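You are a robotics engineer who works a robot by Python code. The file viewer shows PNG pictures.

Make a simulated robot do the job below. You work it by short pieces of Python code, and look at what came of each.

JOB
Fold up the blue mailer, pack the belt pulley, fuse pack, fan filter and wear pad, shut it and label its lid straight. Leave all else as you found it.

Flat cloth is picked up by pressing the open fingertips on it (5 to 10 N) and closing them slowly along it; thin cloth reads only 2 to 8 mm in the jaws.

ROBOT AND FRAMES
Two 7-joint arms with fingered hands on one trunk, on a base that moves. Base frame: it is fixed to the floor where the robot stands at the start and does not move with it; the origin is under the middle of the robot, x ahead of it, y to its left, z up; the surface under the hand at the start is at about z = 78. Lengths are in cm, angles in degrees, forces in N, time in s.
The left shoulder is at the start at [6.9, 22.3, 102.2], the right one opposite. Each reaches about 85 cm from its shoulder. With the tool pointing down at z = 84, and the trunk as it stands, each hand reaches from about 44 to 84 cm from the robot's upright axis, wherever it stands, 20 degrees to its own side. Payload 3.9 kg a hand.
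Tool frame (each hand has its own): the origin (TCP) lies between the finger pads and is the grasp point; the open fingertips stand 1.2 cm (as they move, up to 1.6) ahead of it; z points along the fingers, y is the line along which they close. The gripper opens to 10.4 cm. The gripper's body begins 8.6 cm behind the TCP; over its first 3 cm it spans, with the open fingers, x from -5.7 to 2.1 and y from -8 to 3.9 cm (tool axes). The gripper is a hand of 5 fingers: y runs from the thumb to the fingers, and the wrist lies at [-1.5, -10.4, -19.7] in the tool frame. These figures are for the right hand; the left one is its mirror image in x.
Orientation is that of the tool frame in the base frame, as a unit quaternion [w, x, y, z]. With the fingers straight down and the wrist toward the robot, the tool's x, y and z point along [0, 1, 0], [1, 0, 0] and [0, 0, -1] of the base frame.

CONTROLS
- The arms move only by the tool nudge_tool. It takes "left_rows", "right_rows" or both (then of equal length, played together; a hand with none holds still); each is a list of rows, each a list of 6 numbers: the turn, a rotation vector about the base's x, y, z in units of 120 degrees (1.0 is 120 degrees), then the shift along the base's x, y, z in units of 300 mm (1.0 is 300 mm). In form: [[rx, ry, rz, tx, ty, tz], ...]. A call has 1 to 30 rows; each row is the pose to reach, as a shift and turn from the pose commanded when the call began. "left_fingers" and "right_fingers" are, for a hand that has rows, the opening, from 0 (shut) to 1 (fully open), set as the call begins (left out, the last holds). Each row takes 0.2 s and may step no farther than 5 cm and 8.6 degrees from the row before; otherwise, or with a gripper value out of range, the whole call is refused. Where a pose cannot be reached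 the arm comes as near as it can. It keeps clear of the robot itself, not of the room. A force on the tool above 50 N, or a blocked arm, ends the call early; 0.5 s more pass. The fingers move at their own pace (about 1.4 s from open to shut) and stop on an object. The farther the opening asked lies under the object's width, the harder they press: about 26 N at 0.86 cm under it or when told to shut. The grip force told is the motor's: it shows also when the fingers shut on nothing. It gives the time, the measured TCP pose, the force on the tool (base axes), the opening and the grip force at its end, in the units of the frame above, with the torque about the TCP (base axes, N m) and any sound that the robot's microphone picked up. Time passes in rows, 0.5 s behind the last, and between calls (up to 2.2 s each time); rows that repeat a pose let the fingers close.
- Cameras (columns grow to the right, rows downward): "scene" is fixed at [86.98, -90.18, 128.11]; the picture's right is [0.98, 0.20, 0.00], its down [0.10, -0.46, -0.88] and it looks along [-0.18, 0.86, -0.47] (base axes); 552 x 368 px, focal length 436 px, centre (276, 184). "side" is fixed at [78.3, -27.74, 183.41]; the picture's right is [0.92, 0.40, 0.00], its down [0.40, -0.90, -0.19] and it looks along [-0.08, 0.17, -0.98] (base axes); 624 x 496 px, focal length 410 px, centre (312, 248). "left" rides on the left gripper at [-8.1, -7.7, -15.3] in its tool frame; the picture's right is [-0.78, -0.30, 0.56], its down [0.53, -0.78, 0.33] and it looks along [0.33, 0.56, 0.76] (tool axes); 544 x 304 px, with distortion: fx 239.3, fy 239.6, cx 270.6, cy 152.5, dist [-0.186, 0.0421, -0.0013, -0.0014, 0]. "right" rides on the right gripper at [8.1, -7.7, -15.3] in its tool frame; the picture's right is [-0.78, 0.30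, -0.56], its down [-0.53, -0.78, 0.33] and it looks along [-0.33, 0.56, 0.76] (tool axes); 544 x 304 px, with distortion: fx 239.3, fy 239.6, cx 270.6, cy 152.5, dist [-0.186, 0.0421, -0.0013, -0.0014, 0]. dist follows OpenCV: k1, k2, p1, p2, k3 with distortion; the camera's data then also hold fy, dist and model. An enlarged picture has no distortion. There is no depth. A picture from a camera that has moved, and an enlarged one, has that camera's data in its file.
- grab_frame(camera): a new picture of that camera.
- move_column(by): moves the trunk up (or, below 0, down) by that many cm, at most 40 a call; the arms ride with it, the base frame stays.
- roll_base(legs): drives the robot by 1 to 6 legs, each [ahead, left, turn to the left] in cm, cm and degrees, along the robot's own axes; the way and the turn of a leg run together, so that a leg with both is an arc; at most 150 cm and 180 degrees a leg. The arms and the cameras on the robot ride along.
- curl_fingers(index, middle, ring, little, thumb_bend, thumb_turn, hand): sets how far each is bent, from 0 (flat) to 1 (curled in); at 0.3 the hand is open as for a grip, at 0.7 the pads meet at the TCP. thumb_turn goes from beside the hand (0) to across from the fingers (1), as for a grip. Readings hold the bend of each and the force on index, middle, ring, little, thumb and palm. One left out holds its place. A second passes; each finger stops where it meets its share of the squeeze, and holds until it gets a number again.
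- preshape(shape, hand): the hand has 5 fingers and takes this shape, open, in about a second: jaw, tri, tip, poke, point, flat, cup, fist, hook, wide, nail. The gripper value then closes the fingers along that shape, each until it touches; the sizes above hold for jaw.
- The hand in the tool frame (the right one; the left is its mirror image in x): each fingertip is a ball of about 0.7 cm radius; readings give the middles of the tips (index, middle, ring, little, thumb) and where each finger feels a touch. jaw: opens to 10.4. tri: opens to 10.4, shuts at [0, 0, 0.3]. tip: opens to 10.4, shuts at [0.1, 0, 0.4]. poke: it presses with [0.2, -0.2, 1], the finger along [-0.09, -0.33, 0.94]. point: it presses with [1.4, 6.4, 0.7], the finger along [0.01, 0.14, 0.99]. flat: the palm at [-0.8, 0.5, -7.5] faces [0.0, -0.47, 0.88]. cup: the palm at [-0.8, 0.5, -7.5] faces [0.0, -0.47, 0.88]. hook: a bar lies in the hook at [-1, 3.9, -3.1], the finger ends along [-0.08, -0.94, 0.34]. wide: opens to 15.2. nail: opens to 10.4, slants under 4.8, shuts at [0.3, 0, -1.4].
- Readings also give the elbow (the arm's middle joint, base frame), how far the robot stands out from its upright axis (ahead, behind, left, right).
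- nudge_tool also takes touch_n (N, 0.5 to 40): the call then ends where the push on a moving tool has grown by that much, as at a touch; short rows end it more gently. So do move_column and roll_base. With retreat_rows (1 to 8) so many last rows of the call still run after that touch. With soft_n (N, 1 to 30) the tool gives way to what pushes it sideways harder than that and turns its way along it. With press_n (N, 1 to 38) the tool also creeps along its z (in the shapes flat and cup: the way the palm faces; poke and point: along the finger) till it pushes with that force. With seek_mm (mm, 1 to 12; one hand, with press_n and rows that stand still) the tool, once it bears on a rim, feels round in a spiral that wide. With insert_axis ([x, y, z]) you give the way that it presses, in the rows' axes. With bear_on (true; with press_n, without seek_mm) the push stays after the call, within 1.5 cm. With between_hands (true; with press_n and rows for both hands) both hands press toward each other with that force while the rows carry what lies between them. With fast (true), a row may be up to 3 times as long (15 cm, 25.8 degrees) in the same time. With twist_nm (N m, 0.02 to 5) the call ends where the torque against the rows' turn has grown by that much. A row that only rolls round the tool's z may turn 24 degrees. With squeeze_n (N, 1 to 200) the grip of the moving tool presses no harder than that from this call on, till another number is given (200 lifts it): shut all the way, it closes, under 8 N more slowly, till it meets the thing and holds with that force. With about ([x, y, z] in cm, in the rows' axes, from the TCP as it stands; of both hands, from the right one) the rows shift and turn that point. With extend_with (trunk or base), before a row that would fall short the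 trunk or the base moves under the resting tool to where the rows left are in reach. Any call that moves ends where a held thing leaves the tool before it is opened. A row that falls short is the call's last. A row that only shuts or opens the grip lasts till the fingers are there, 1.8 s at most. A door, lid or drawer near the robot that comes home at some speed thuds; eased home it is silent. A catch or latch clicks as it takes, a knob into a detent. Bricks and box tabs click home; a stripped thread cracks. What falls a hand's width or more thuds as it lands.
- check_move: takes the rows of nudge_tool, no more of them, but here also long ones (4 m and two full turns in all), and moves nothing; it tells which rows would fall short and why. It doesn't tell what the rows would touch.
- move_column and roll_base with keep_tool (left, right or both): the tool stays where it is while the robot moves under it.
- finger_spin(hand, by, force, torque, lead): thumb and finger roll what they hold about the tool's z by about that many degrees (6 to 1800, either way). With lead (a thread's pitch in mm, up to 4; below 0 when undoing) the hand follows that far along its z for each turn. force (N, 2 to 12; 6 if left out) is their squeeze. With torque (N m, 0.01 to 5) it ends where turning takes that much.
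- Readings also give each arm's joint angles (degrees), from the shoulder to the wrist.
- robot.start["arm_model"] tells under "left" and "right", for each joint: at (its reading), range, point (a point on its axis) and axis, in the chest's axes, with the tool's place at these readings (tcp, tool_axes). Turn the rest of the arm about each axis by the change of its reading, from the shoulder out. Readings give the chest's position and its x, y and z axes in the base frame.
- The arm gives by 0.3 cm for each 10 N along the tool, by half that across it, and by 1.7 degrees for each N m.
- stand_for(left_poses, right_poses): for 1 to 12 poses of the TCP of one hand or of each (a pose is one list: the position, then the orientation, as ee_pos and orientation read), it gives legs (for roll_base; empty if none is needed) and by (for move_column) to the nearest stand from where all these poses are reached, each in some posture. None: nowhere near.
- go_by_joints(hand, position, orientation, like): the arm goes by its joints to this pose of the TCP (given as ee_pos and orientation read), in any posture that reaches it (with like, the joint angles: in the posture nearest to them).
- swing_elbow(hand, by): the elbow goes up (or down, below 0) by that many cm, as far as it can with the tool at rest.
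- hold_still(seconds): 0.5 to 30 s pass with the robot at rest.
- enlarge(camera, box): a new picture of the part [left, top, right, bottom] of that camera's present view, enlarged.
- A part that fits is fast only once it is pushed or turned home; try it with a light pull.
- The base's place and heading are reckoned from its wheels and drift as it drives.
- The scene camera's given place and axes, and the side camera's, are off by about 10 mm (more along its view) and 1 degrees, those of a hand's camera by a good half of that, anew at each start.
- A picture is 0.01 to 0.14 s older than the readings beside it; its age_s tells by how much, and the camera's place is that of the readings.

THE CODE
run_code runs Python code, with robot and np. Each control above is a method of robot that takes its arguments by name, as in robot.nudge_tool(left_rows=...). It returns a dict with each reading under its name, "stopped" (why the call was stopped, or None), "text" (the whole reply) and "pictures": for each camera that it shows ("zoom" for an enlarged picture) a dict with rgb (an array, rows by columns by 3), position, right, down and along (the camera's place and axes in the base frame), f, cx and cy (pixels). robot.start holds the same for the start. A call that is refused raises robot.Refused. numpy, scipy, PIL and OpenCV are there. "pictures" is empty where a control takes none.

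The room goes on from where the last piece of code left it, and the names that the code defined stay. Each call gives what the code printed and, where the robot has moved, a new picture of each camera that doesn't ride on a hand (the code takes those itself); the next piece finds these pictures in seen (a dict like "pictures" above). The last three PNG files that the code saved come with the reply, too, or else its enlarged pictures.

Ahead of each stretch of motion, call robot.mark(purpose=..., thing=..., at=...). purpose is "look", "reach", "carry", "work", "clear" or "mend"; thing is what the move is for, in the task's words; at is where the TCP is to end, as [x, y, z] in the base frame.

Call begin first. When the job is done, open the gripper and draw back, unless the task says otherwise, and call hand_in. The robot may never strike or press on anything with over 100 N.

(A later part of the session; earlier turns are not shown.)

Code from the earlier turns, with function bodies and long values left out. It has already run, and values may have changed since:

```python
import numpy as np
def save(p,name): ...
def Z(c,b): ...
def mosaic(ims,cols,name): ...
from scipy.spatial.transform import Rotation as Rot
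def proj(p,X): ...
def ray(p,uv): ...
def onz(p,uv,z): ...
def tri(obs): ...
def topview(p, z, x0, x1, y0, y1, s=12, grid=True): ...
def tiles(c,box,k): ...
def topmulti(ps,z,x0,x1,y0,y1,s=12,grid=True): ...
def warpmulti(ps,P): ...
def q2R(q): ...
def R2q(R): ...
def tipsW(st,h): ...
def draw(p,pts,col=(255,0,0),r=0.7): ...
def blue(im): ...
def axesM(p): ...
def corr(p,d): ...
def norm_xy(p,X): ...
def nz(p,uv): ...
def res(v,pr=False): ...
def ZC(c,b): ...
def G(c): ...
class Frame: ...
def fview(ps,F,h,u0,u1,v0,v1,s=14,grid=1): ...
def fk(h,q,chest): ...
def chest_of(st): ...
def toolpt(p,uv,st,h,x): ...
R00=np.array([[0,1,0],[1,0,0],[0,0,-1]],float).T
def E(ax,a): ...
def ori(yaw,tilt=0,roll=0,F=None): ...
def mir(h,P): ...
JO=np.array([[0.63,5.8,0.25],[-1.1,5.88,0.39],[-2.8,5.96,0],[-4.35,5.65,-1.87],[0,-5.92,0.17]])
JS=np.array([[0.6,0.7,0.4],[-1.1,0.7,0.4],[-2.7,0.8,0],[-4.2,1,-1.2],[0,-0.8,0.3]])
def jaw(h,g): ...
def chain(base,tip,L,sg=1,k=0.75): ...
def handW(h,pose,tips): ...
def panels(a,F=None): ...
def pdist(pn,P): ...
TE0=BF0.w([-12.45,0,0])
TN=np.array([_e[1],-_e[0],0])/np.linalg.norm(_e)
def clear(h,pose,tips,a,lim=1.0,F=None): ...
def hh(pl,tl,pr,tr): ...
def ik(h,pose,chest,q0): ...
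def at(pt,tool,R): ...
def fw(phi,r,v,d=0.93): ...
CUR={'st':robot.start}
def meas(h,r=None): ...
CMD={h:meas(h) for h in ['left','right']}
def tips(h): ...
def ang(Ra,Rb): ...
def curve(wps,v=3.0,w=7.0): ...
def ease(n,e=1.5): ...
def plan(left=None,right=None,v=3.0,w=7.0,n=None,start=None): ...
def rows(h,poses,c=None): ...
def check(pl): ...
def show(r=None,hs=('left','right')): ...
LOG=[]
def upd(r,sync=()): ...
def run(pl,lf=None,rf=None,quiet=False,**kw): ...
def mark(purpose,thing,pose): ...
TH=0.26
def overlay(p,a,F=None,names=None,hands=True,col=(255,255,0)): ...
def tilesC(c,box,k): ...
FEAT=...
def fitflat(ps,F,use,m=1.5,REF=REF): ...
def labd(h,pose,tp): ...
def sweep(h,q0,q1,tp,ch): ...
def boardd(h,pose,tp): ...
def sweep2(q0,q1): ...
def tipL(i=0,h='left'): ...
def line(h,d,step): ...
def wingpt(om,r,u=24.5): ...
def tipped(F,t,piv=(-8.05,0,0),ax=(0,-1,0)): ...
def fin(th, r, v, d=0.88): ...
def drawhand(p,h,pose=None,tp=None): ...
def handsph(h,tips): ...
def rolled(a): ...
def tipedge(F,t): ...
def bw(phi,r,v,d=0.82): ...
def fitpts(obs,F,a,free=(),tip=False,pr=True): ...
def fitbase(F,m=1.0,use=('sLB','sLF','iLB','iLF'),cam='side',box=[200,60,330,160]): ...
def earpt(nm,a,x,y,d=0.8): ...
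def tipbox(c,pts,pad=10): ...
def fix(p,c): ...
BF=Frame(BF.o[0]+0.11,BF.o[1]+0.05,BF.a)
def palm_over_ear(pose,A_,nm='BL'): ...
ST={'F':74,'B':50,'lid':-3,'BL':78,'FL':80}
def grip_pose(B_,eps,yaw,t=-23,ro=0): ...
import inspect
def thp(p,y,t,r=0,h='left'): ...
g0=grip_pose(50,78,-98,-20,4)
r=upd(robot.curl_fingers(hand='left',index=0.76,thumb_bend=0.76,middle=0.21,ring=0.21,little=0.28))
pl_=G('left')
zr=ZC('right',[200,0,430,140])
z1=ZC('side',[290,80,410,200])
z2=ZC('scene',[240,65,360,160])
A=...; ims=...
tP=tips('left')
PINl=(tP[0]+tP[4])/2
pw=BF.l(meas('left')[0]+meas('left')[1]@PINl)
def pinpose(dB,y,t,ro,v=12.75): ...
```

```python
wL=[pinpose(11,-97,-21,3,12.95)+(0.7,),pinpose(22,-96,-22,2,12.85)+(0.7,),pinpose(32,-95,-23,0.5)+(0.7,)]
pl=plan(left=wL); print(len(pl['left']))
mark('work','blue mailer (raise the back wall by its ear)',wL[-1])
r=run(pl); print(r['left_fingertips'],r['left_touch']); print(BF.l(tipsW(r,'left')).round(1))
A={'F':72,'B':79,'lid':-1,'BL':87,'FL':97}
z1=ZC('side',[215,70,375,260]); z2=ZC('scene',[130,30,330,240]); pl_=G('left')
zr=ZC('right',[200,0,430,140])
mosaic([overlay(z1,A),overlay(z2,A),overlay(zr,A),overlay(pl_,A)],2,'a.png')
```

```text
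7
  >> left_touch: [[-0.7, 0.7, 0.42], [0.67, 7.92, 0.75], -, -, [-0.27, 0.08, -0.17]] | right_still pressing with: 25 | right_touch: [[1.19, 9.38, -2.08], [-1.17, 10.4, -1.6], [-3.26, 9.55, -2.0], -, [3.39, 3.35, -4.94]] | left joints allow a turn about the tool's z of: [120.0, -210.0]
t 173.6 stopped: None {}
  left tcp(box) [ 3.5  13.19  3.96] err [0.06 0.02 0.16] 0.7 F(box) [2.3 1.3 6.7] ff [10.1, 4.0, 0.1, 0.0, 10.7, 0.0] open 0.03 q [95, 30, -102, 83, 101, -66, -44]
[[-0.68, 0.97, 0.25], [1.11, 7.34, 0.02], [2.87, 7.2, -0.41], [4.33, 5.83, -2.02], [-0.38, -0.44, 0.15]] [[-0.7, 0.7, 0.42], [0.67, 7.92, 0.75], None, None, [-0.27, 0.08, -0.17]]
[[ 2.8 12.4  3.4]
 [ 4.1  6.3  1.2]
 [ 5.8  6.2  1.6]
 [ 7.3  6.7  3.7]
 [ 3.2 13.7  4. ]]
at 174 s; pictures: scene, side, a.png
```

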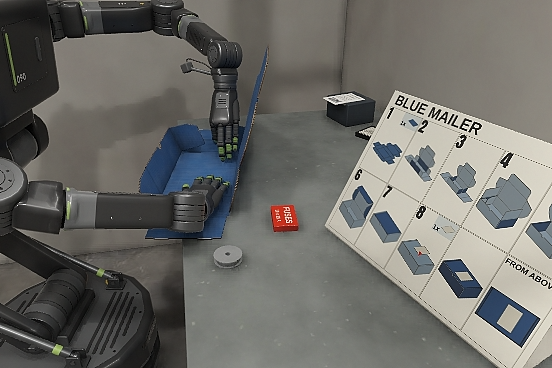

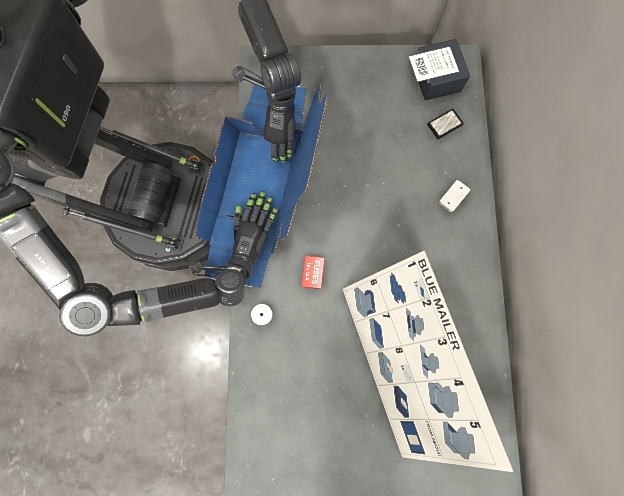

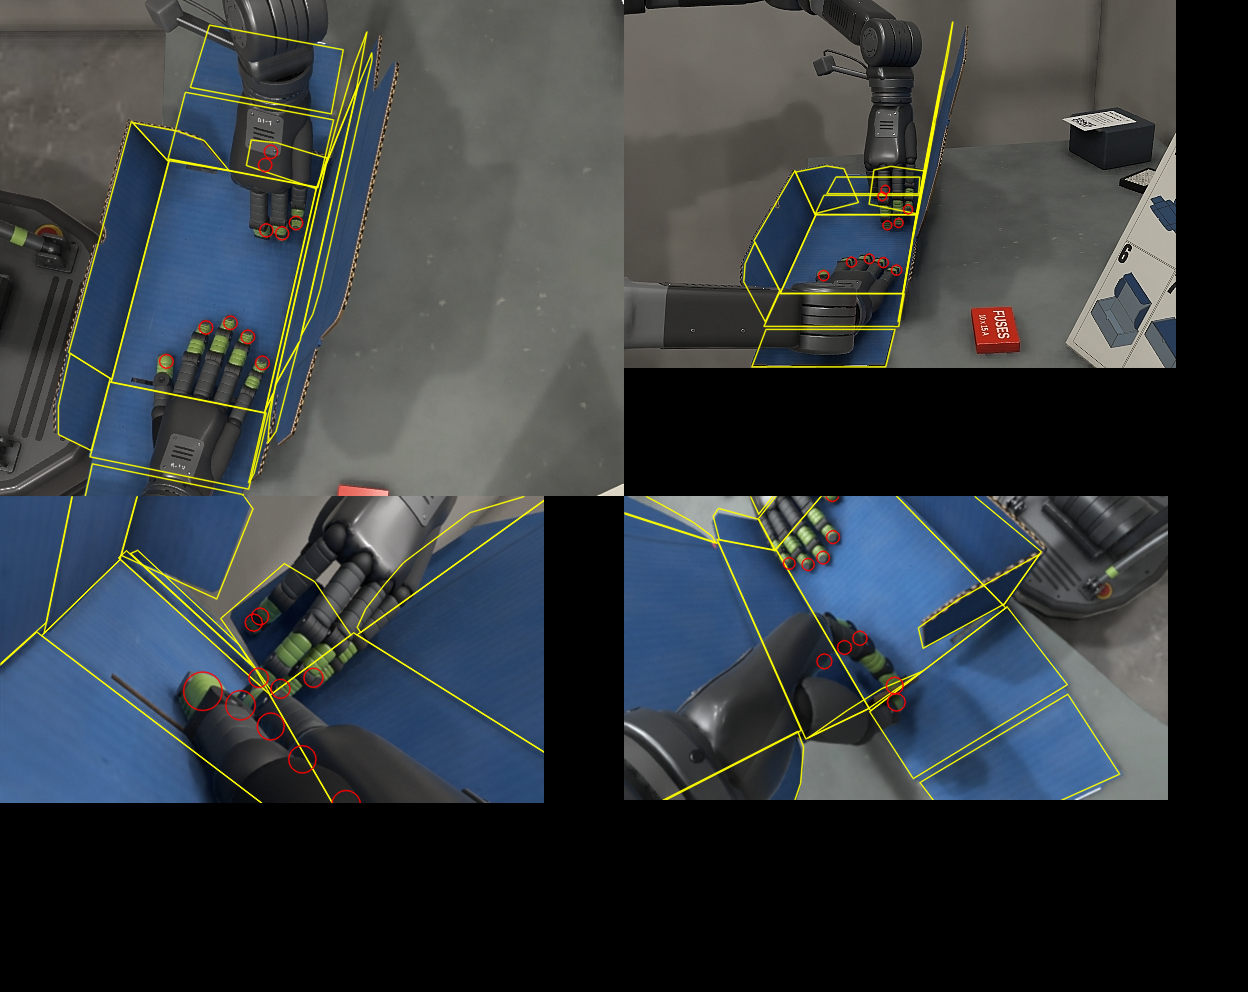

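```python
mt=tips('left')[1]; P_=CMD['left'][0]+CMD['left'][1]@mt
tg=at(P_+BF.R@[-0.15,0,0],mt,ori(-95.5,-20.5,-1))
pl=plan(left=[tg],n=5); pl['left']+=[pl['left'][-1]]*3
mark('work','blue mailer (hold the floor down and the back wall up)',tg)
r=run(pl,press_n=17,insert_axis=[0,0,-1],bear_on=True); print(r['left_fingertips'],r['left_touch']); print(BF.l(tipsW(r,'left')).round(1))
A={'F':72,'B':84,'lid':-1,'BL':87,'FL':97}
z1=ZC('side',[215,70,375,260]); z2=ZC('scene',[130,30,330,240]); pl_=G('left')
zr=ZC('right',[200,0,430,140])
mosaic([overlay(z1,A),overlay(z2,A),overlay(zr,A),overlay(pl_,A)],2,'a.png')
```

```text
>> left_mean force: [-2.14, 2.87, 16.31] | left_still pressing with: 17 | left_touch: [[-0.75, 0.62, 0.25], [1.04, 7.72, 0.86], -, -, [-0.34, 0.17, -0.12]] | right_mean force: [0.05, 2.85, 24.32] | right_still pressing with: 25 | right_touch: [[1.21, 9.38, -2.12], [-1.15, 10.34, -1.58], [-3.32, 9.44, -1.99], -, [4.1, 5.29, -4.18]] | left joints allow a turn about the tool's z of: [120.0, -210.0]
t 175.8 stopped: None {}
  left tcp(box) [ 3.46 12.91  3.55] err [0. 0. 0.] 0.0 F(box) [-1.8  0.3 17.8] ff [10.2, 15.6, 0.0, 0.0, 11.3, 0.1] open 0.0 q [93, 31, -100, 82, 104, -65, -48]
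[[-0.68, 0.97, 0.25], [1.08, 7.13, 0.23], [2.87, 7.2, -0.41], [4.33, 5.83, -2.02], [-0.38, -0.44, 0.15]] [[-0.75, 0.62, 0.25], [1.04, 7.72, 0.86], None, None, [-0.34, 0.17, -0.12]]
[[ 2.7 12.1  3. ]
 [ 3.9  6.1  1.1]
 [ 5.7  5.7  1.7]
 [ 7.2  6.4  3.6]
 [ 3.1 13.4  3.5]]
at 176 s; pictures: scene, side, a.png
```

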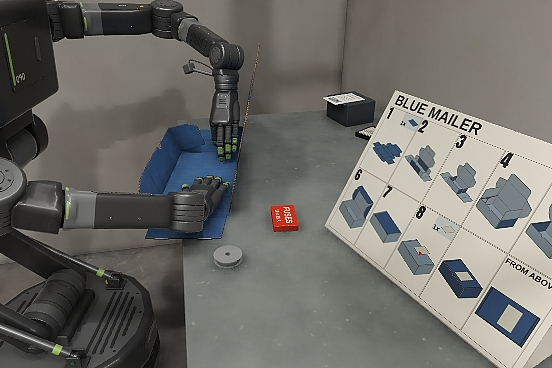

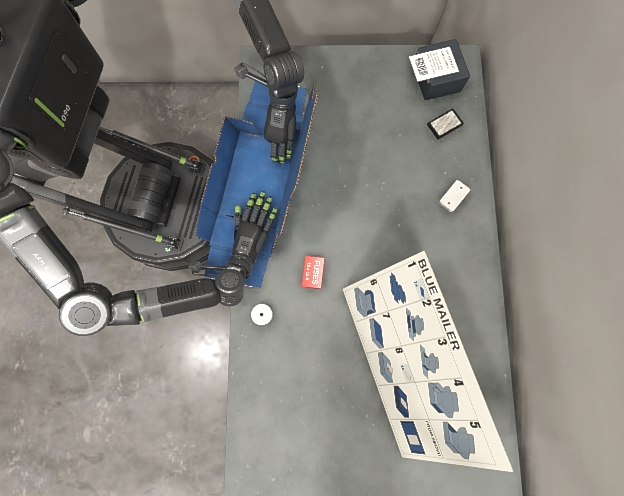

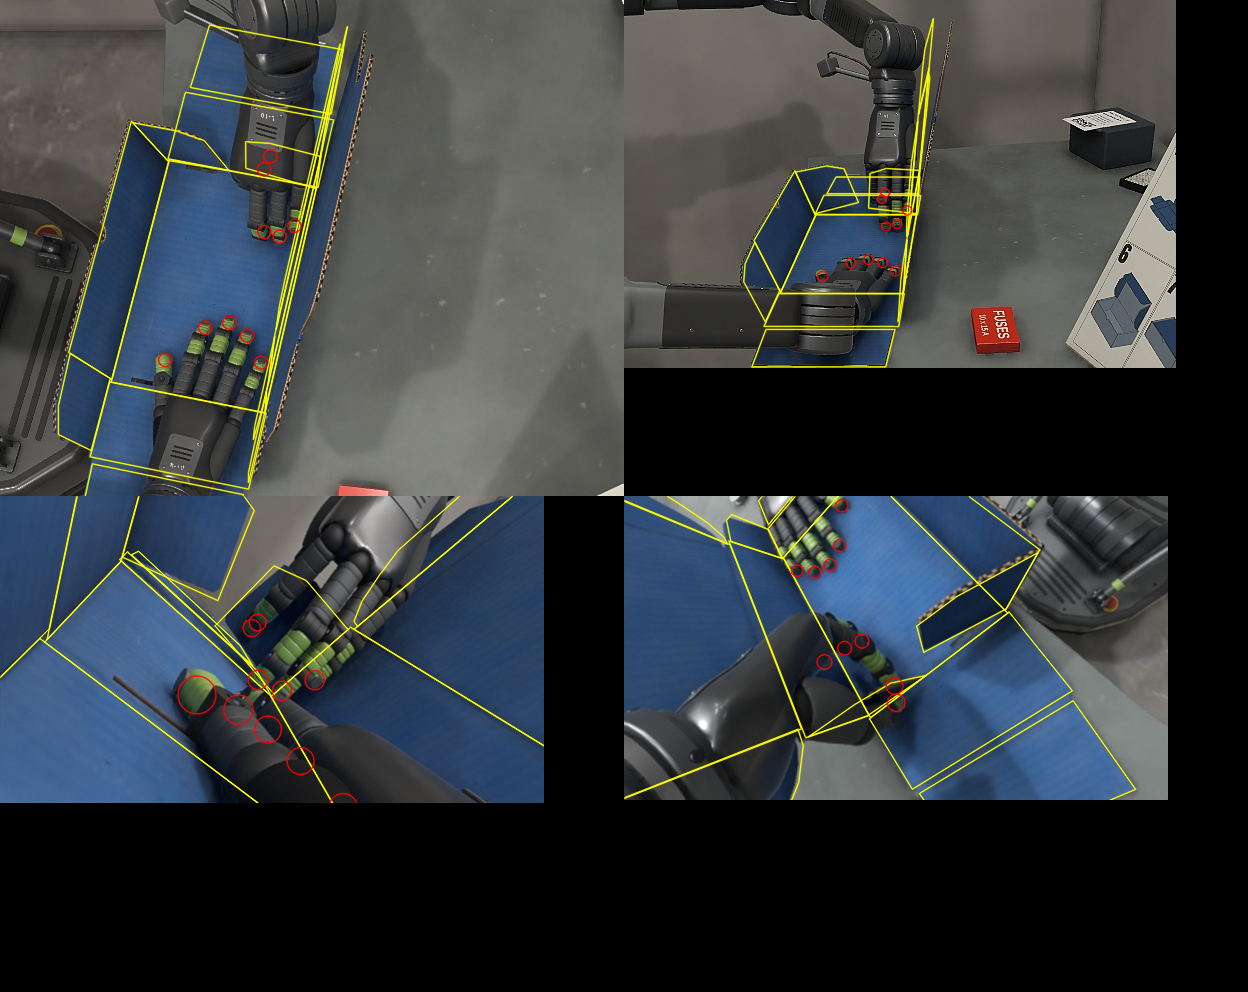

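```python
def ytr(R,F=None):
    M=(F or BF).R.T@R@R00.T; a=Rot.from_matrix(M).as_euler('ZXY',degrees=True); return np.array([a[0],-a[2],a[1]]).round(1)
print(ytr(meas('right')[1]),ytr(meas('left')[1]))
def earpush(nm,h,pose,tp,a,F=None):
    o,ex,ey,n,poly=panels({**a,nm:0},F)[nm]; sg=np.sign(poly[2,1]); P,r_,N=handW(h,pose,tp); d=P-o
    x,y,z=d@ex,sg*(d@ey),d@n; rad=np.hypot(x,z); an=np.degrees(np.arctan2(z,x)); an=np.where(an<-100,an+360,an)
    top=np.interp(rad,[0,5.2,7.7],[7.7,7.35,6.2]); dy=np.maximum(np.maximum(y-top,0.3-y),0); dr=np.maximum(rad-7.7,0)
    re2=(r_+TH/2)**2-dy**2-dr**2; ok=re2>0
    if not ok.any(): return None
    e=np.where(ok,an+np.degrees(np.arcsin(np.clip(np.sqrt(np.maximum(re2,0))/rad,0,1))),-999); i=e.argmax()
    return int(round(e[i])),str(N[i]),round(float(rad[i]),1),round(float(y[i]),1)
ST={'F':72,'B':80,'lid':-1,'BL':87,'FL':97}
tRj=jaw('right',0.9)
def fp(p,y,t,r=0,i=1,tp=None,h='right'): return at(BF.w(p),(tRj if tp is None else tp)[i],ori(y,t,r))
wB=[fp([12.0,-22.5,4.0],88,2),fp([11.8,-18.3,3.6],90,2),fp([7.0,-17.3,3.4],88,2),fp([3.6,-13.5,3.2],82,0),fp([3.0,-9.3,3.2],72,0),fp([4.5,-6.6,3.2],62,0)]
pl=plan(right=wB[1:],start={'right':wB[0]},v=2.4)
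q=np.array(CUR['st']['right_joint angles']); ch=chest_of(CUR['st'])
for p_ in pl['right']:
    e_=earpush('BR','right',p_,tRj,ST); q,er=ik('right',p_,ch,q)
    print(BF.l(p_[0]+p_[1]@tRj[1]).round(1),e_,clear('right',p_,tRj,{**ST,'BR':max(e_[0],0) if e_ else 0},1.2),hh(meas('left'),tips('left'),p_,tRj)[0],boardd('right',p_,tRj),q.round(),round(er,2))
```

```text
[87.3 25.5 -0.5] [-95.2 -18.4  -0.2]
[ 12.1 -21.4   3.9] None {'BR': ('index2', 0.97)} 24.8 13.9 [ 80.  37. -77.  44. 118. -81. -88.] 0.0
[ 12.1 -18.7   3.7] (-1, 'index2', 6.6, 6.5) {'BR': ('index2', 0.13)} 22.2 14.7 [ 80.  35. -78.  46. 118. -79. -86.] 0.0
[ 10.9 -18.1   3.5] (11, 'index2', 6.1, 7.0) {'BR': ('index2', -0.03)} 21.3 15.8 [ 79.  38. -78.  53. 118. -77. -83.] 0.0
[  8.3 -17.6   3.4] (36, 'index1', 6.4, 7.2) {'BR': ('index1', 0.01)} 20.4 18.2 [ 78.  44. -78.  65. 117. -73. -77.] 0.0
[  6.1 -16.9   3.4] (54, 'index2', 6.8, 6.0) {'BR': ('index2', 0.02)} 19.5 20.4 [ 77.  48. -79.  74. 116. -69. -72.] 0.0
[  4.5 -15.2   3.3] (79, 'middle1', 5.1, 7.0) {'BR': ('middle1', 0.03)} 17.6 22.4 [ 77.  51. -80.  82. 112. -64. -63.] 0.0
[  3.5 -13.3   3.2] (100, 'middle1', 5.7, 6.8) {'BR': ('middle1', -0.04)} 15.6 24.1 [ 77.  52. -81.  89. 108. -60. -55.] 0.0
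[  2.8 -11.2   3.2] (120, 'ring2', 4.5, 4.4) {'BR': ('ring2', -0.0)} 13.5 25.6 [ 77.  52. -83.  95. 103. -55. -44.] 0.0
[ 3.1 -9.1  3.2] (140, 'ring2', 5.1, 4.4) {'BR': ('ring2', -0.0)} 11.5 26.3 [ 78.  51. -84.  99.  96. -51. -31.] 0.0
[ 4.1 -7.2  3.2] (162, 'little3', 4.0, 5.0) {'B': ('little3', 1.18), 'BR': ('little3', -0.01)} 9.7 26.5 [ 78.  48. -85. 101.  88. -48. -17.] 0.0
[ 4.5 -6.6  3.2] (168, 'little3', 4.4, 5.0) {'B': ('little3', 0.89), 'BR': ('little3', 0.02)} 9.0 26.5 [ 79.  48. -86. 101.  84. -48. -11.] 0.0
at 176 s; pictures: none, as the robot has not moved
```

```python
wB=[fp([11.9,-18.6,3.6],90,2),fp([7.0,-17.3,3.4],88,2),fp([3.6,-13.5,3.2],82,0),fp([3.0,-9.3,3.2],72,0),fp([4.2,-7.0,3.2],64,0)]
wF=[fp([1.0,-11.5,3.4],74,0),fp([-3,-18.5,3.8],80,2),fp([-8.5,-22.6,4],80,4),fp([-13.2,-22,3.8],76,4),fp([-13.0,-18.2,3.5],76,4),fp([-7.5,-17.3,3.3],84,3),fp([-4.3,-13.5,3.2],95,0),fp([-4.0,-9.6,3.2],107,0),fp([-5.7,-7.2,3.2],116,0)]
pl=plan(right=wF,start={'right':wB[-1]},v=2.6)
for p_ in pl['right']:
    e_=earpush('FR','right',p_,tRj,ST); q,er=ik('right',p_,ch,q); b_=earpush('BR','right',p_,tRj,ST)
    print(BF.l(p_[0]+p_[1]@tRj[1]).round(1),e_,b_ and b_[0],clear('right',p_,tRj,{**ST,'BR':max(b_[0],88) if b_ else 88,'FR':max(e_[0],0) if e_ else 0},1.2),hh(meas('left'),tips('left'),p_,tRj)[0],q.round(),round(er,2))
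# lift-off with the flat hand
tRf=tips('right'); m=meas('right')
pre=fp([11.0,-24.0,6.0],88,4)
w0=[(m[0]+BF.R@[0,-1.0,2.5],m[1],2.0),fp([2.8,-14,8],87,20,tp=tRf),fp([4,-21,9.5],87,10,tp=tRf),pre]
pl0=plan(right=w0,start={'right':m}); q=np.array(CUR['st']['right_joint angles'])
for p_ in pl0['right']:
    q,er=ik('right',p_,ch,q); print(BF.l(p_[0]+p_[1]@tRf[1]).round(1),clear('right',p_,tRf,ST,1.2),q.round(),round(er,2))
print(BF.l(pre[0]+mir('right',JS+(JO-JS)*1.5)@pre[1].T).round(1))
```

```text
[ 3.7 -7.6  3.2] (59, 'thumb3', 8.5, 1.2) 155 {'FR': ('thumb3', 0.09), 'BR': ('little3', 0.01)} 10.0 [ 78.  49. -85. 101.  89. -49. -19.] 0.0
[ 2.2 -9.6  3.3] None 129 {'BR': ('ring2', -0.02)} 12.1 [ 77.  53. -84. 101.  95. -51. -30.] 0.0
[  0.9 -11.7   3.4] (102, 'index3', 8.0, 1.0) 107 {'FR': ('index3', -0.04), 'BR': ('middle2', -0.0)} 14.3 [ 76.  56. -82. 102. 100. -53. -38.] 0.0
[ -0.4 -13.9   3.5] (88, 'index2', 7.4, 3.2) 86 {'FR': ('index2', -0.01), 'BR': ('ring2', 0.2)} 16.7 [ 75.  59. -81. 102. 104. -54. -45.] 0.0
[ -1.6 -16.2   3.7] (72, 'middle2', 8.4, 2.8) None {'FR': ('middle2', 0.03)} 19.3 [ 74.  63. -80. 102. 108. -56. -51.] 0.0
[ -2.8 -18.3   3.8] (56, 'middle2', 8.5, 3.3) None {'FR': ('middle2', 0.08)} 21.6 [ 72.  67. -79. 102. 111. -57. -57.] 0.0
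[ -4.5 -20.3   3.9] (28, 'index2', 8.4, 4.8) None {'FR': ('index2', 0.0)} 24.1 [ 71.  71. -79. 104. 114. -56. -61.] 0.0
[ -6.6 -22.    4. ] None None {} 26.4 [ 69.  76. -79. 106. 117. -56. -65.] 0.0
[ -8.7 -22.6   4. ] None None {} 27.7 [ 68.  80. -79. 110. 118. -54. -66.] 0.0
[-11.4 -22.3   3.9] None None {} 28.6 [ 67.  85. -80. 117. 117. -50. -63.] 0.0
[-13.2 -22.    3.8] None None {} 29.2 [ 66.  88. -81. 121. 115. -46. -61.] 0.0
[-13.2 -19.3   3.6] (3, 'little3', 8.2, 6.7) None {'FR': ('little3', -0.02)} 26.9 [ 66.  85. -82. 124. 109. -44. -54.] 0.0
[-12.4 -17.8   3.5] (15, 'little2', 6.8, 7.1) None {'FR': ('little2', 0.02)} 25.1 [ 66.  82. -82. 124. 107. -44. -50.] 0.0
[ -9.9 -17.6   3.4] (35, 'little2', 7.3, 6.2) None {'FR': ('little2', -0.04)} 23.6 [ 68.  77. -81. 117. 110. -49. -55.] 0.0
[ -7.5 -17.3   3.3] (52, 'ring1', 6.8, 6.9) None {'FR': ('ring1', -0.01)} 22.1 [ 70.  71. -80. 110. 112. -55. -59.] 0.0
[ -5.7 -15.9   3.2] (71, 'ring1', 7.2, 6.3) None {'FR': ('ring1', -0.0)} 20.0 [ 72.  65. -80. 105. 111. -59. -61.] 0.0
[ -4.4 -13.9   3.2] (94, 'middle1', 5.8, 6.2) None {'FR': ('middle1', -0.0)} 17.6 [ 74.  59. -80. 100. 111. -64. -63.] 0.0
[ -4.  -11.7   3.2] (115, 'middle2', 5.3, 3.1) None {'FR': ('middle2', -0.02)} 15.3 [ 75.  53. -80.  96. 111. -67. -67.] 0.0
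[-4.  -9.6  3.2] (135, 'index3', 3.9, 2.3) None {'FR': ('index3', 0.02)} 12.9 [ 76.  48. -81.  92. 112. -71. -71.] 0.0
[-5.1 -7.8  3.2] (159, 'index3', 4.4, 2.6) None {'FR': ('index3', 0.02)} 11.4 [ 77.  44. -81.  91. 112. -74. -74.] 0.0
[-5.7 -7.2  3.2] (167, 'index3', 4.6, 2.8) None {'F': ('index3', 0.99), 'FR': ('index3', -0.02)} 11.1 [ 77.  43. -81.  91. 112. -75. -75.] 0.0
[ 2.5 -4.3  1.4] {'base': ('thumb2', 0.38), 'B': ('little3', 0.84), 'SR': ('thumb1', -0.12), 'IR': ('thumb1', 0.75), 'table': ('thumb1', 0.14)} [ 54.  43. -68.  72. 132. -57. -92.] 0.0
[ 2.5 -5.1  3.1] {'B': ('little3', 1.15)} [ 55.  45. -68.  74. 132. -58. -91.] 0.0
[ 2.5 -6.7  4.7] {} [ 57.  48. -67.  76. 132. -59. -89.] 0.0
[ 2.6 -9.1  6. ] {} [ 58.  51. -67.  76. 132. -62. -88.] 0.0
[  2.7 -11.9   7.2] {} [ 60.  53. -67.  76. 132. -65. -88.] 0.0
[  2.8 -14.5   8.2] {} [ 62.  55. -67.  75. 131. -69. -87.] 0.0
[  2.9 -17.5   9. ] {} [ 65.  57. -67.  73. 130. -73. -86.] 0.0
[  3.3 -20.2   9.5] {} [ 68.  58. -68.  71. 127. -77. -86.] 0.0
[  4.4 -21.    9.4] {} [ 71.  57. -69.  68. 124. -79. -85.] 0.0
[  6.7 -20.8   9.2] {} [ 74.  52. -70.  62. 121. -81. -85.] 0.0
[ 10.  -19.6   8.9] {} [ 78.  44. -72.  51. 118. -83. -87.] 0.0
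[ 11.2 -18.9   8.8] {} [ 79.  41. -72.  47. 118. -84. -88.] 0.0
[[  9.4 -21.    6.4]
 [ 11.1 -20.9   6.2]
 [ 12.9 -20.9   6.6]
 [ 14.4 -21.7   8.8]
 [  9.4 -37.8   5.3]]
at 176 s; pictures: none, as the robot has not moved
```

```python
m=meas('right'); pre=fp([4.5,-24.0,5.6],88,6)
w0=[(m[0]+BF.R@[0,-0.8,2.2],m[1],1.8),fp([2.8,-12,7.0],87,20,tp=tRf),pre]
# the commanded pose lies lower than the measured one while pressing; rows are relative to it
print(BF.l(CMD['right'][0]),BF.l(m[0]))
CMD['right']=(m[0]+np.array([0,0,-1.2]),m[1])
pl0=plan(right=w0)
for p_ in pl0['right']: print(BF.l(p_[0]+p_[1]@tRf[1]).round(1),clear('right',p_,tRf,ST,0.8))
mark('clear','blue mailer (right hand off the floor panel)',pre)
r=run(pl0); CMD['right']=meas('right'); print(ytr(CMD['right'][1]),BF.l(CMD['right'][0]),BF.l(pre[0]))
r=upd(robot.preshape(shape='wide',hand='right')); show(r); print(r['right_fingertips'],r['right_bend']); tW=tips('right')
```

```text
[  1.04935521 -12.87825571  -5.73      ] [  0.99409686 -12.8044552   -5.66      ]
[ 2.5 -4.2  0.1] {'base': ('thumb2', -0.86), 'B': ('little3', 0.63), 'SR': ('thumb1', -1.32), 'IR': ('cuff', -0.39), 'table': ('thumb1', -1.13)}
[ 2.5 -4.5  1.7] {'base': ('thumb2', 0.77), 'SR': ('thumb1', 0.25), 'table': ('thumb1', 0.51)}
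[ 2.5 -5.2  3.3] {}
[ 2.5 -6.9  4.7] {}
[ 2.6 -9.5  6. ] {}
[  2.8 -12.    7. ] {}
[  3.2 -14.1   7.8] {}
[  3.7 -16.2   8.3] {}
[  4.4 -18.3   8.5] {}
[  4.7 -19.    8.5] {}
  >> left_still pressing with: 17 | left_touch: [[-0.8, 0.67, 0.32], [0.99, 7.78, 0.9], -, -, [-0.36, 0.07, -0.07]] | right joints allow a turn about the tool's z of: [220.0, -110.0]
t 178.8 stopped: None {}
  right tcp(box) [  2.98 -29.74   4.88] err [-0.23 -0.41 -0.55] 3.8 F(box) [-0.1  0.3 -0.5] ff [0.0, 0.0, 0.1, 0.0, 0.1, 0.0] open 0.0 q [73, 56, -71, 73, 117, -77, -78]
[88.   2.2  0.6] [  2.98392217 -29.74397985   4.88      ] [  3.21313775 -29.3318342    5.42837644]
  >> left_still pressing with: 17 | left_touch: [[-0.81, 0.56, 0.28], [1.12, 7.82, 0.95], -, -, [-0.27, 0.14, -0.09]]
t 179.7 stopped: None {}
  left tcp(box) [ 3.41 12.85  3.53] err [-0.05 -0.06 -0.02] 0.3 F(box) [-3.1  2.4 17.3] ff [10.3, 15.0, 0.0, 0.0, 11.3, 0.0] open 0.0 q [93, 31, -100, 82, 104, -65, -48]
  right tcp(box) [  2.98 -29.71   4.84] err [-0.    0.03 -0.04] 0.2 F(box) [-0.8  1.3  0.3] ff [0.0, 0.0, 0.0, 0.0, 0.1, 0.0] open 12.78 q [74, 56, -73, 73, 118, -76, -79]
[[0.62, 8.24, -1.52], [-1.09, 8.43, -1.3], [-2.73, 8.43, -1.74], [-4.65, 7.83, -3.79], [0.95, -7.48, -0.83]] [0.14, 0.16, 0.12, 0.0, 0.02, 0.78]
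at 180 s; pictures: scene, side
```

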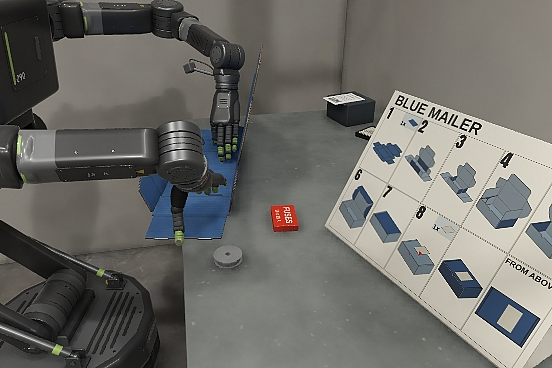

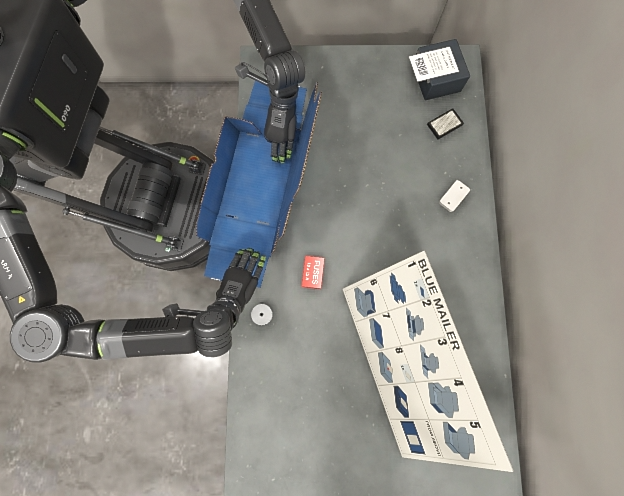

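```python
print(FEAT.keys() if hasattr(FEAT,'keys') else FEAT)
z1=ZC('side',[190,170,330,320]); z2=ZC('scene',[130,120,270,260]); pr=G('right'); pl_=G('left')
mosaic([overlay(z1,ST),overlay(z2,ST),overlay(pr,ST),overlay(pl_,ST)],2,'a.png')
```

```text
dict_keys(['sRB', 'sRF', 'sLB', 'wR', 'wL', 'eRB', 'eLB', 'tR', 'tL', 'iRF', 'iLB', 'gL', 'gR', 'iLF', 'sLF', 'iRB'])
at 180 s; pictures: a.png
```

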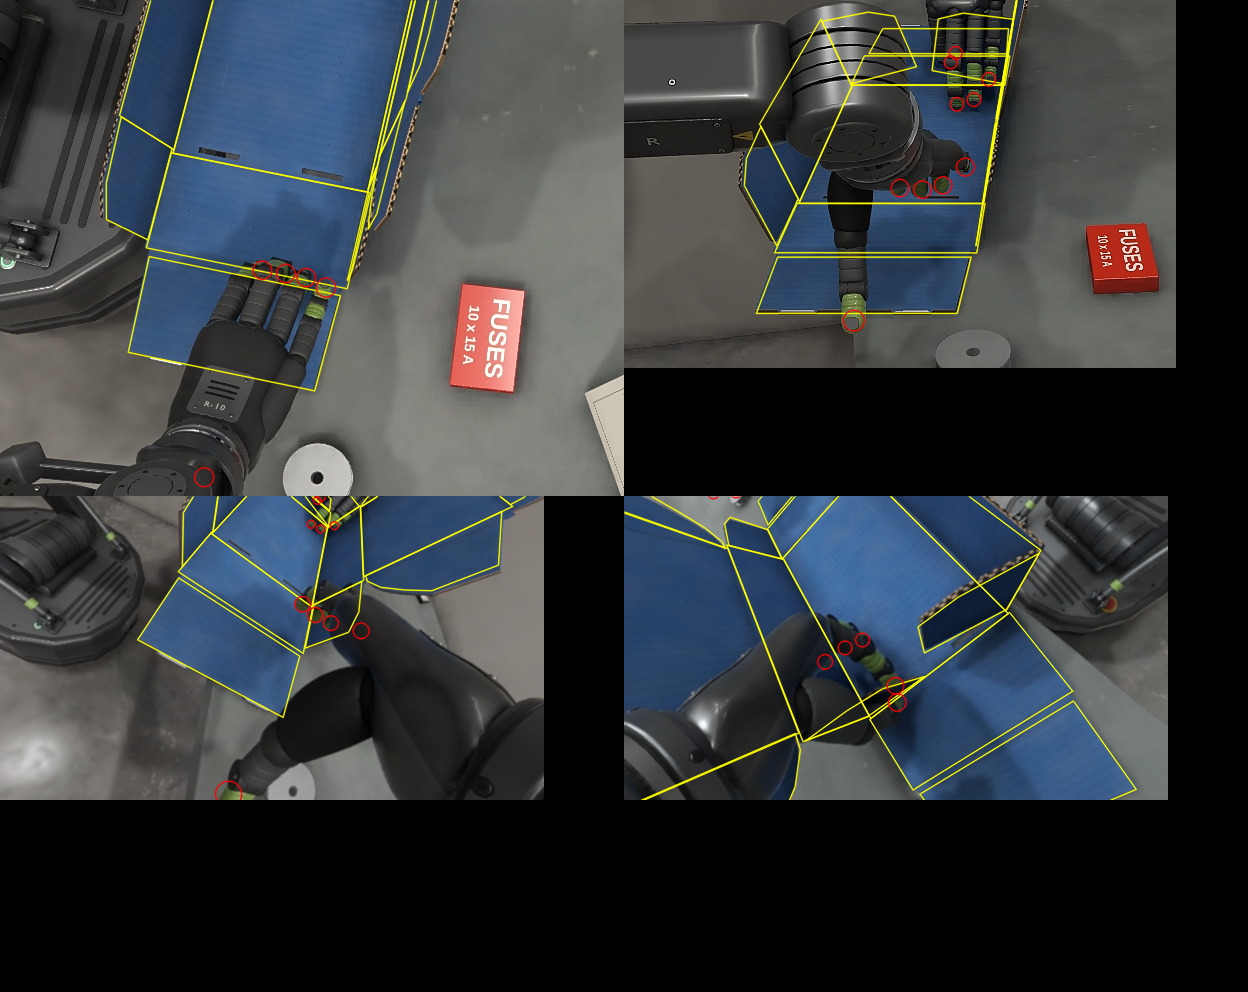

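```python
ST['B']=79
wB=[fp([8.5,-23.6,4.4],88,2)+(2.4,),fp([12.0,-22.0,3.7],90,2)+(2.4,),fp([11.8,-18.4,3.4],90,2)+(2.4,),fp([7.0,-17.3,3.2],88,2)+(2.4,),fp([3.6,-13.5,3.0],82,0)+(2.4,),fp([3.0,-9.3,3.0],72,0)+(2.0,),fp([4.0,-7.2,3.0],64,0)+(1.5,)]
pl=plan(right=wB)
for p_ in pl['right']:
    e_=earpush('BR','right',p_,tRj,ST)
    print(BF.l(p_[0]+p_[1]@tRj[1]).round(1),e_,clear('right',p_,tRj,{**ST,'BR':max(e_[0],0) if e_ else 0},0.8))
mark('work','blue mailer (fold the back-right ear in)',wB[-1])
r=run(pl,rf=0.62); print(r['right_fingertips'],r['right_touch']); show(r,('left',))
e_=earpush('BR','right',meas('right'),tips('right'),ST); print(e_)
A={**ST,'BR':e_[0]}
z1=ZC('side',[190,150,330,300]); z2=ZC('scene',[130,120,270,260]); pr=G('right'); pl_=G('left')
mosaic([overlay(z1,A),overlay(z2,A),overlay(pr,A),overlay(pl_,A)],2,'a.png')
```

```text
[  5.1 -24.3   4.7] None {}
[  7.4 -23.9   4.5] None {}
[  9.8 -23.3   4.2] None {}
[ 11.9 -22.3   3.8] None {}
[ 12.1 -19.7   3.5] (-1, 'index2', 7.6, 6.4) {'BR': ('index2', 0.15)}
[ 11.4 -18.3   3.4] (7, 'index2', 6.3, 6.9) {'BR': ('index2', -0.02)}
[  9.1 -17.8   3.2] (30, 'index1', 6.3, 7.1) {'BR': ('index1', -0.0)}
[  6.7 -17.2   3.2] (49, 'index1', 7.0, 6.6) {'BR': ('index1', -0.06)}
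[  4.9 -15.8   3.1] (71, 'middle1', 5.1, 6.8) {'BR': ('middle1', -0.04)}
[  3.8 -13.8   3. ] (95, 'middle1', 5.5, 6.5) {'BR': ('middle1', -0.0)}
[  3.1 -12.1   3. ] (111, 'ring2', 4.0, 4.2) {'BR': ('ring2', -0.0)}
[  2.8 -10.3   3. ] (129, 'ring2', 4.8, 4.1) {'BR': ('ring2', 0.02)}
[ 3.2 -8.8  3. ] (143, 'ring2', 5.3, 4.2) {'BR': ('ring2', 0.04)}
[ 3.8 -7.6  3. ] (156, 'little3', 4.0, 4.7) {'BR': ('little3', 0.03)}
[ 4.  -7.2  3. ] (159, 'little3', 4.1, 4.7) {'BR': ('little3', -0.03)}
  >> left_still pressing with: 17 | left_touch: [[-0.69, 0.58, 0.26], [1.05, 7.79, 0.84], -, -, [-0.33, 0.08, -0.16]] | right_touch: [-, -, -, [-4.7, 6.16, -1.52], -] | right joints allow a turn about the tool's z of: [170.0, -160.0]
t 183.8 stopped: None {}
  right tcp(box) [  0.75 -11.47   3.61] err [0.09 0.07 0.22] 0.3 F(box) [-0.9 -0.3 -0.2] ff [0.0, 0.1, 0.0, 0.9, 0.0, 0.1] open 9.6 q [76, 49, -83, 103, 85, -50, -14]
[[0.63, 5.49, 0.39], [-1.09, 5.36, 0.39], [-2.69, 5.48, 0.02], [-4.35, 5.5, -1.74], [-0.01, -5.52, 0.23]] [None, None, None, [-4.7, 6.16, -1.52], None]
t 183.8 stopped: None {}
  left tcp(box) [ 3.41 12.88  3.54] err [-0.05 -0.02 -0.01] 0.4 F(box) [-2.   1.9 16.6] ff [10.3, 13.8, 0.1, 0.0, 11.1, 0.0] open 0.0 q [93, 31, -100, 82, 104, -66, -48]
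(164, 'little3', 4.3, 4.9)
at 184 s; pictures: scene, side, a.png
```

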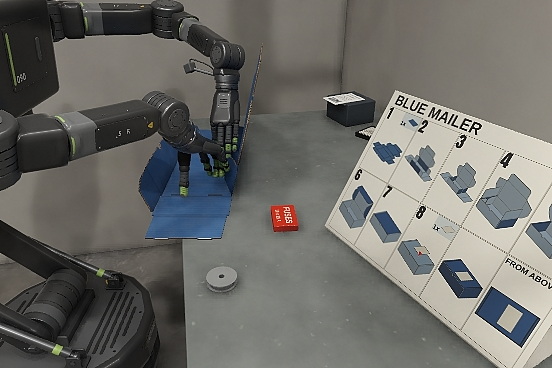

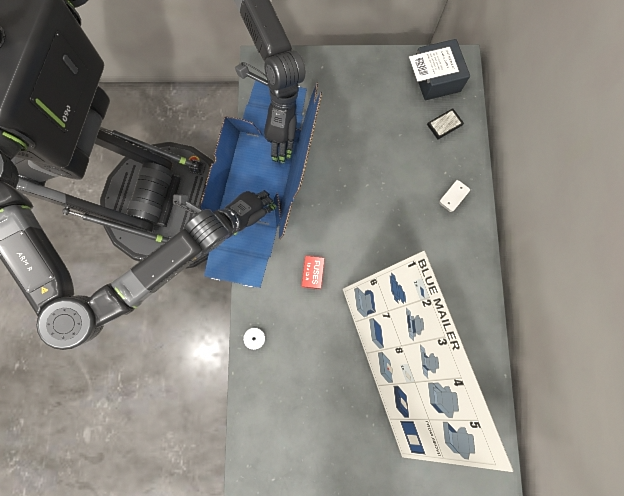

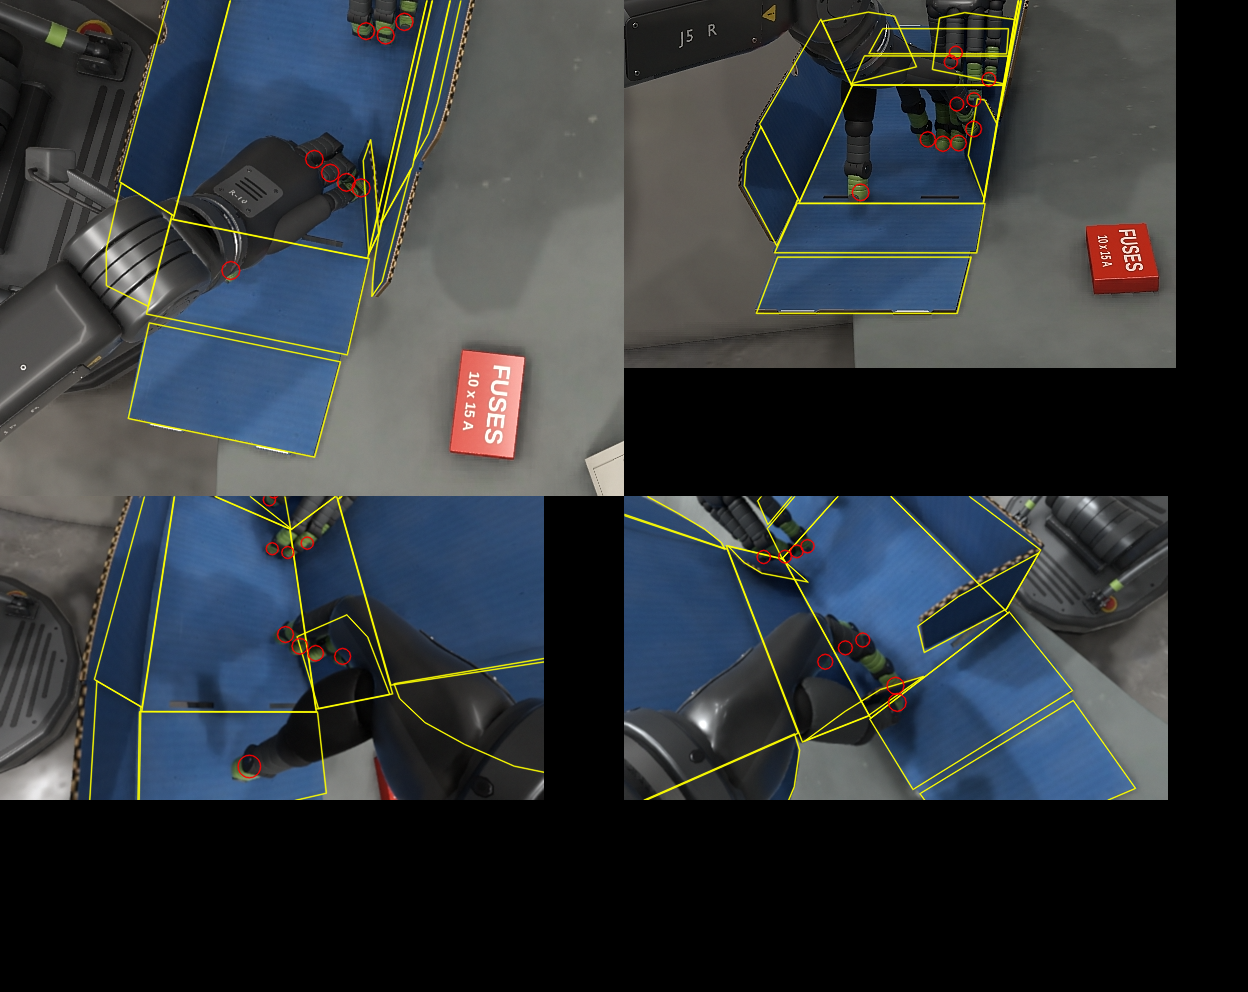

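```python
z1=ZC('side',[224,310,284,368]); z2=ZC('scene',[180,250,262,305])
mosaic([z1['rgb'],z2['rgb']],2,'a.png'); print(z1['rgb'].shape,z2['rgb'].shape)
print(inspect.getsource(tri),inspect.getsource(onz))
```

```text
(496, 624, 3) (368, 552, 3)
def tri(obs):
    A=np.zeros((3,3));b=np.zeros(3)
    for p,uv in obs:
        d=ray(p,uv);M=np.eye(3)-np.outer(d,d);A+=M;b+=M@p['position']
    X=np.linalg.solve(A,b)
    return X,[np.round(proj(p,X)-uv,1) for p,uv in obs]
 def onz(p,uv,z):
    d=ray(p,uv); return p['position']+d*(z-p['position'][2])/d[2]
at 184 s; pictures: a.png
```

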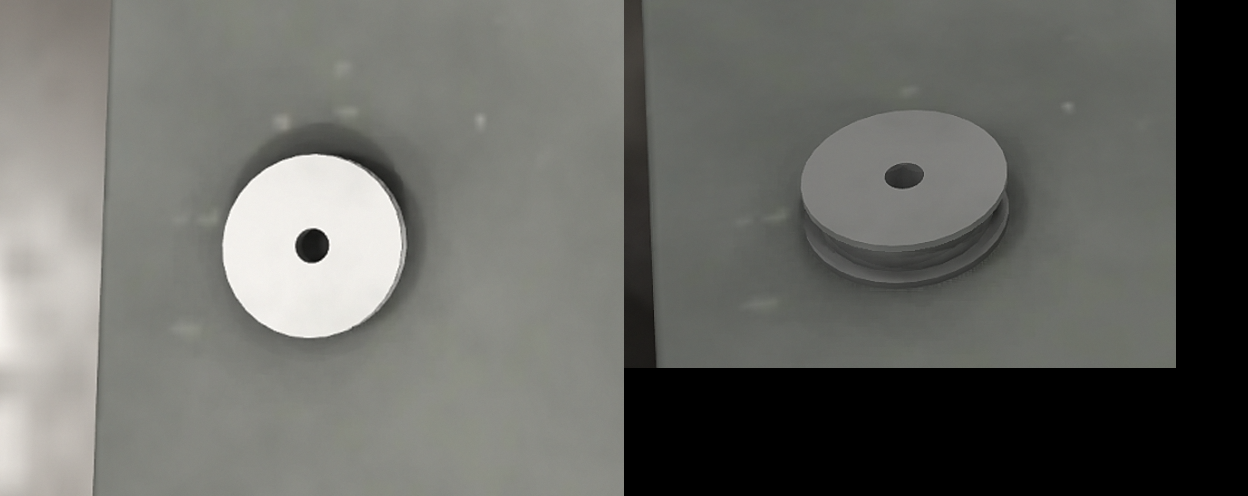

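```python
X,e=tri([(z1,np.array([312,246.])),(z2,np.array([280,176.]))]); print(X.round(2),e,BF.l(X).round(2),'edge dist',((X-TE0)@TN).round(1))
a_=onz(z1,np.array([223,246.]),X[2]); b_=onz(z1,np.array([402,246.]),X[2]); print('diam',np.linalg.norm(a_-b_))
for zz in (78,):
    print(onz(z2,np.array([278,288.]),78), onz(z2,np.array([276,246.]),X[2]))
print(LOG[-1])
print(BF.l(np.array([64.4,-29.1,79.5])))
for p_ in pl['right'][:8]: print(BF.l(p_[0]+p_[1]@tRj[4]).round(1))
```

```text
[ 65.36 -35.09  79.49] [array([-0.3, -0.1]), array([0.3, 0.1])] [  8.93 -41.7    1.49] edge dist 6.6
diam 5.19684562174086
[ 66.0121992  -37.45878414  78.        ] [ 66.09363069 -37.59211407  79.4893804 ]
time_s: 183.8
left_ee_pos: [48.1, 16.98, 81.54]
left_orientation: [-0.159, 0.985, 0.061, -0.015]
left_wrist_force: [-2.4, 1.4, 16.6]
left_still pressing with: 17
left_moment: [-0.97, -0.26, -0.04]
left_opening: 0.0
left_finger_force: 18.1
left_shape: fingers
left_bend: [0.7, 0.22, 0.21, 0.29, 0.69, 1.0]
left_finger forces: [10.3, 13.8, 0.1, 0.0, 11.1, 0.0]
left_fingertips: [[-0.68, 0.97, 0.25], [1.08, 7.26, 0.28], [2.87, 7.2, -0.41], [4.33, 5.83, -2.02], [-0.38, -0.44, 0.15]]
left_touch: [[-0.69, 0.58, 0.26], [1.05, 7.79, 0.84], -, -, [-0.33, 0.08, -0.16]]
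left_joint angles: [92.8, 31.0, -100.2, 82.2, 103.9, -65.7, -47.8]
left_elbow: [25.09, 38.0, 109.79]
right_ee_pos: [50.8, -7.37, 81.61]
right_orientation: [-0.001, 0.117, 0.993, -0.002]
right_wrist_force: [-0.8, -0.5, -0.2]
right_moment: [0.01, -0.02, 0.01]
right_opening: 9.6
right_finger_force: 0.0
right_shape: wide
right_bend: [0.33, 0.34, 0.34, 0.32, 0.33, 0.98]
right_finger forces: [0.0, 0.1, 0.0, 0.9, 0.0, 0.1]
right_fingertips: [[0.63, 5.49, 0.39], [-1.09, 5.36, 0.39], [-2.69, 5.48, 0.02], [-4.35, 5.5, -1.74], [-0.01, -5.52, 0.23]]
right_touch: [-, -, -, [-4.7, 6.16, -1.52], -]
right_joint angles: [76.2, 48.7, -82.7, 102.6, 84.8, -49.8, -14.2]
right_elbow: [35.58, -44.26, 103.92]
right joints allow a turn about the tool's z of: [170.0, -160.0]
trunk travel left (down, up): [-23.2, 15.9]
robot x, y, heading: [1.3, -5.25, 11.8]
stands out: [58.0, 40.2, 44.7, 52.6]
chest position: [0.69, -5.38, 111.64]
chest axes: [[0.9737, 0.2083, -0.0919], [-0.2092, 0.9779, 0.0004], [0.0899, 0.0188, 0.9958]]
[  9.29189293 -35.63868128   1.5       ]
[  3.6 -35.1   4.5]
[  5.9 -34.6   4.3]
[  8.4 -34.    4. ]
[ 10.8 -33.1   3.6]
[ 11.  -30.5   3.3]
[ 10.3 -29.1   3.2]
[  7.8 -28.5   3.1]
[  5.2 -27.9   3. ]
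at 184 s; pictures: none, as the robot has not moved
```

```python
OBJ={'pulley':(np.array([65.36,-35.09,78.8]),2.8),'fuse':(np.array([71.7,-13.7,79]),4.8)}
def objd(h,pose,tp):
    P,r_,N=handW(h,pose,tp); out={}
    for k,(c,rad) in OBJ.items():
        d=np.hypot(np.maximum(np.linalg.norm(P[:,:2]-c[:2],axis=1)-rad,0),np.maximum(P[:,2]-80,0))-r_
        if d.min()<4: out[k]=round(float(d.min()),1)
    return out
tRj=tips('right'); tRj[3]=[-4.35,5.4,-1.7]
wF=[fp([1.0,-11.5,3.3],74,0),fp([-3,-18.7,3.6],78,2),fp([-8.5,-23.0,3.8],74,3),fp([-13.0,-22.2,3.4],66,3)+(2.4,),fp([-12.4,-18.0,3.0],66,3)+(2.4,),fp([-7.5,-17.1,2.9],80,2)+(2.4,),fp([-4.3,-13.5,2.8],95,0)+(2.4,),fp([-3.9,-9.6,2.7],107,0)+(2.0,),fp([-5.0,-7.8,2.7],114,0)+(1.4,)]
pl=plan(right=wF,v=2.8)
for p_ in pl['right']:
    e_=earpush('FR','right',p_,tRj,ST); b_=earpush('BR','right',p_,tRj,ST)
    print(BF.l(p_[0]+p_[1]@tRj[1]).round(1),e_,clear('right',p_,tRj,{**ST,'BR':max(b_[0],88) if b_ else 88,'FR':max(e_[0],0) if e_ else 0},1.2),objd('right',p_,tRj))
check(pl)
```

```text
[ 3.4 -7.9  3.1] (55, 'thumb3', 8.5, 1.1) {'FR': ('thumb3', 0.09), 'BR': ('little3', -0.0)} {}
[  1.8 -10.2   3.2] None {'BR': ('ring2', 0.01)} {}
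[  0.4 -12.6   3.3] (98, 'index3', 7.5, 0.9) {'FR': ('index3', 0.0), 'BR': ('middle2', 0.05)} {}
[ -0.9 -15.2   3.4] (76, 'index2', 7.1, 3.1) {'FR': ('index2', -0.04)} {}
[ -2.3 -17.6   3.6] (60, 'middle2', 8.5, 2.9) {'FR': ('middle2', 0.04)} {}
[ -3.9 -19.9   3.7] (33, 'index2', 8.3, 4.3) {'FR': ('index2', 0.03)} {}
[ -6.2 -22.1   3.8] None {} {}
[ -8.4 -23.    3.8] None {} {}
[-10.8 -22.6   3.7] None {'FR': ('middle2', 1.14)} {}
[-12.8 -22.2   3.4] None {} {}
[-12.9 -20.7   3.2] (-9, 'ring2', 8.6, 5.8) {'FR': ('ring2', 0.62)} {}
[-12.4 -18.    3. ] (10, 'little2', 7.6, 6.6) {'FR': ('little2', -0.05)} {}
[-11.  -17.5   3. ] (23, 'little2', 7.2, 6.1) {'FR': ('little2', -0.05)} {}
[ -8.5 -17.3   2.9] (44, 'ring1', 6.3, 6.9) {'FR': ('ring1', 0.01)} {}
[ -6.7 -16.6   2.9] (60, 'ring1', 6.8, 6.3) {'FR': ('ring1', -0.0)} {}
[ -5.1 -15.1   2.8] (81, 'middle1', 5.4, 6.0) {'FR': ('middle1', -0.03)} {}
[ -4.3 -13.2   2.8] (101, 'middle1', 5.8, 5.7) {'FR': ('middle1', 0.02)} {}
[ -3.9 -11.3   2.7] (120, 'middle2', 5.3, 2.7) {'FR': ('middle2', -0.01)} {}
[-3.9 -9.5  2.7] (139, 'index3', 3.9, 1.7) {'FR': ('index3', 0.0)} {}
[-4.6 -8.2  2.7] (156, 'index3', 4.4, 1.9) {'FR': ('index3', 0.03)} {}
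[-5.  -7.8  2.7] (161, 'index3', 4.5, 2.0) {'FR': ('index3', -0.03)} {}
check: every row is in reach
right fingertips at the last pose, as now bent (base frame): [[43.0, -6.0, 80.7], [44.4, -5.0, 80.7], [45.6, -4.0, 81.1], [46.9, -3.0, 82.9], [50.0, -14.4, 80.9]]
at 184 s; pictures: scene, side
```

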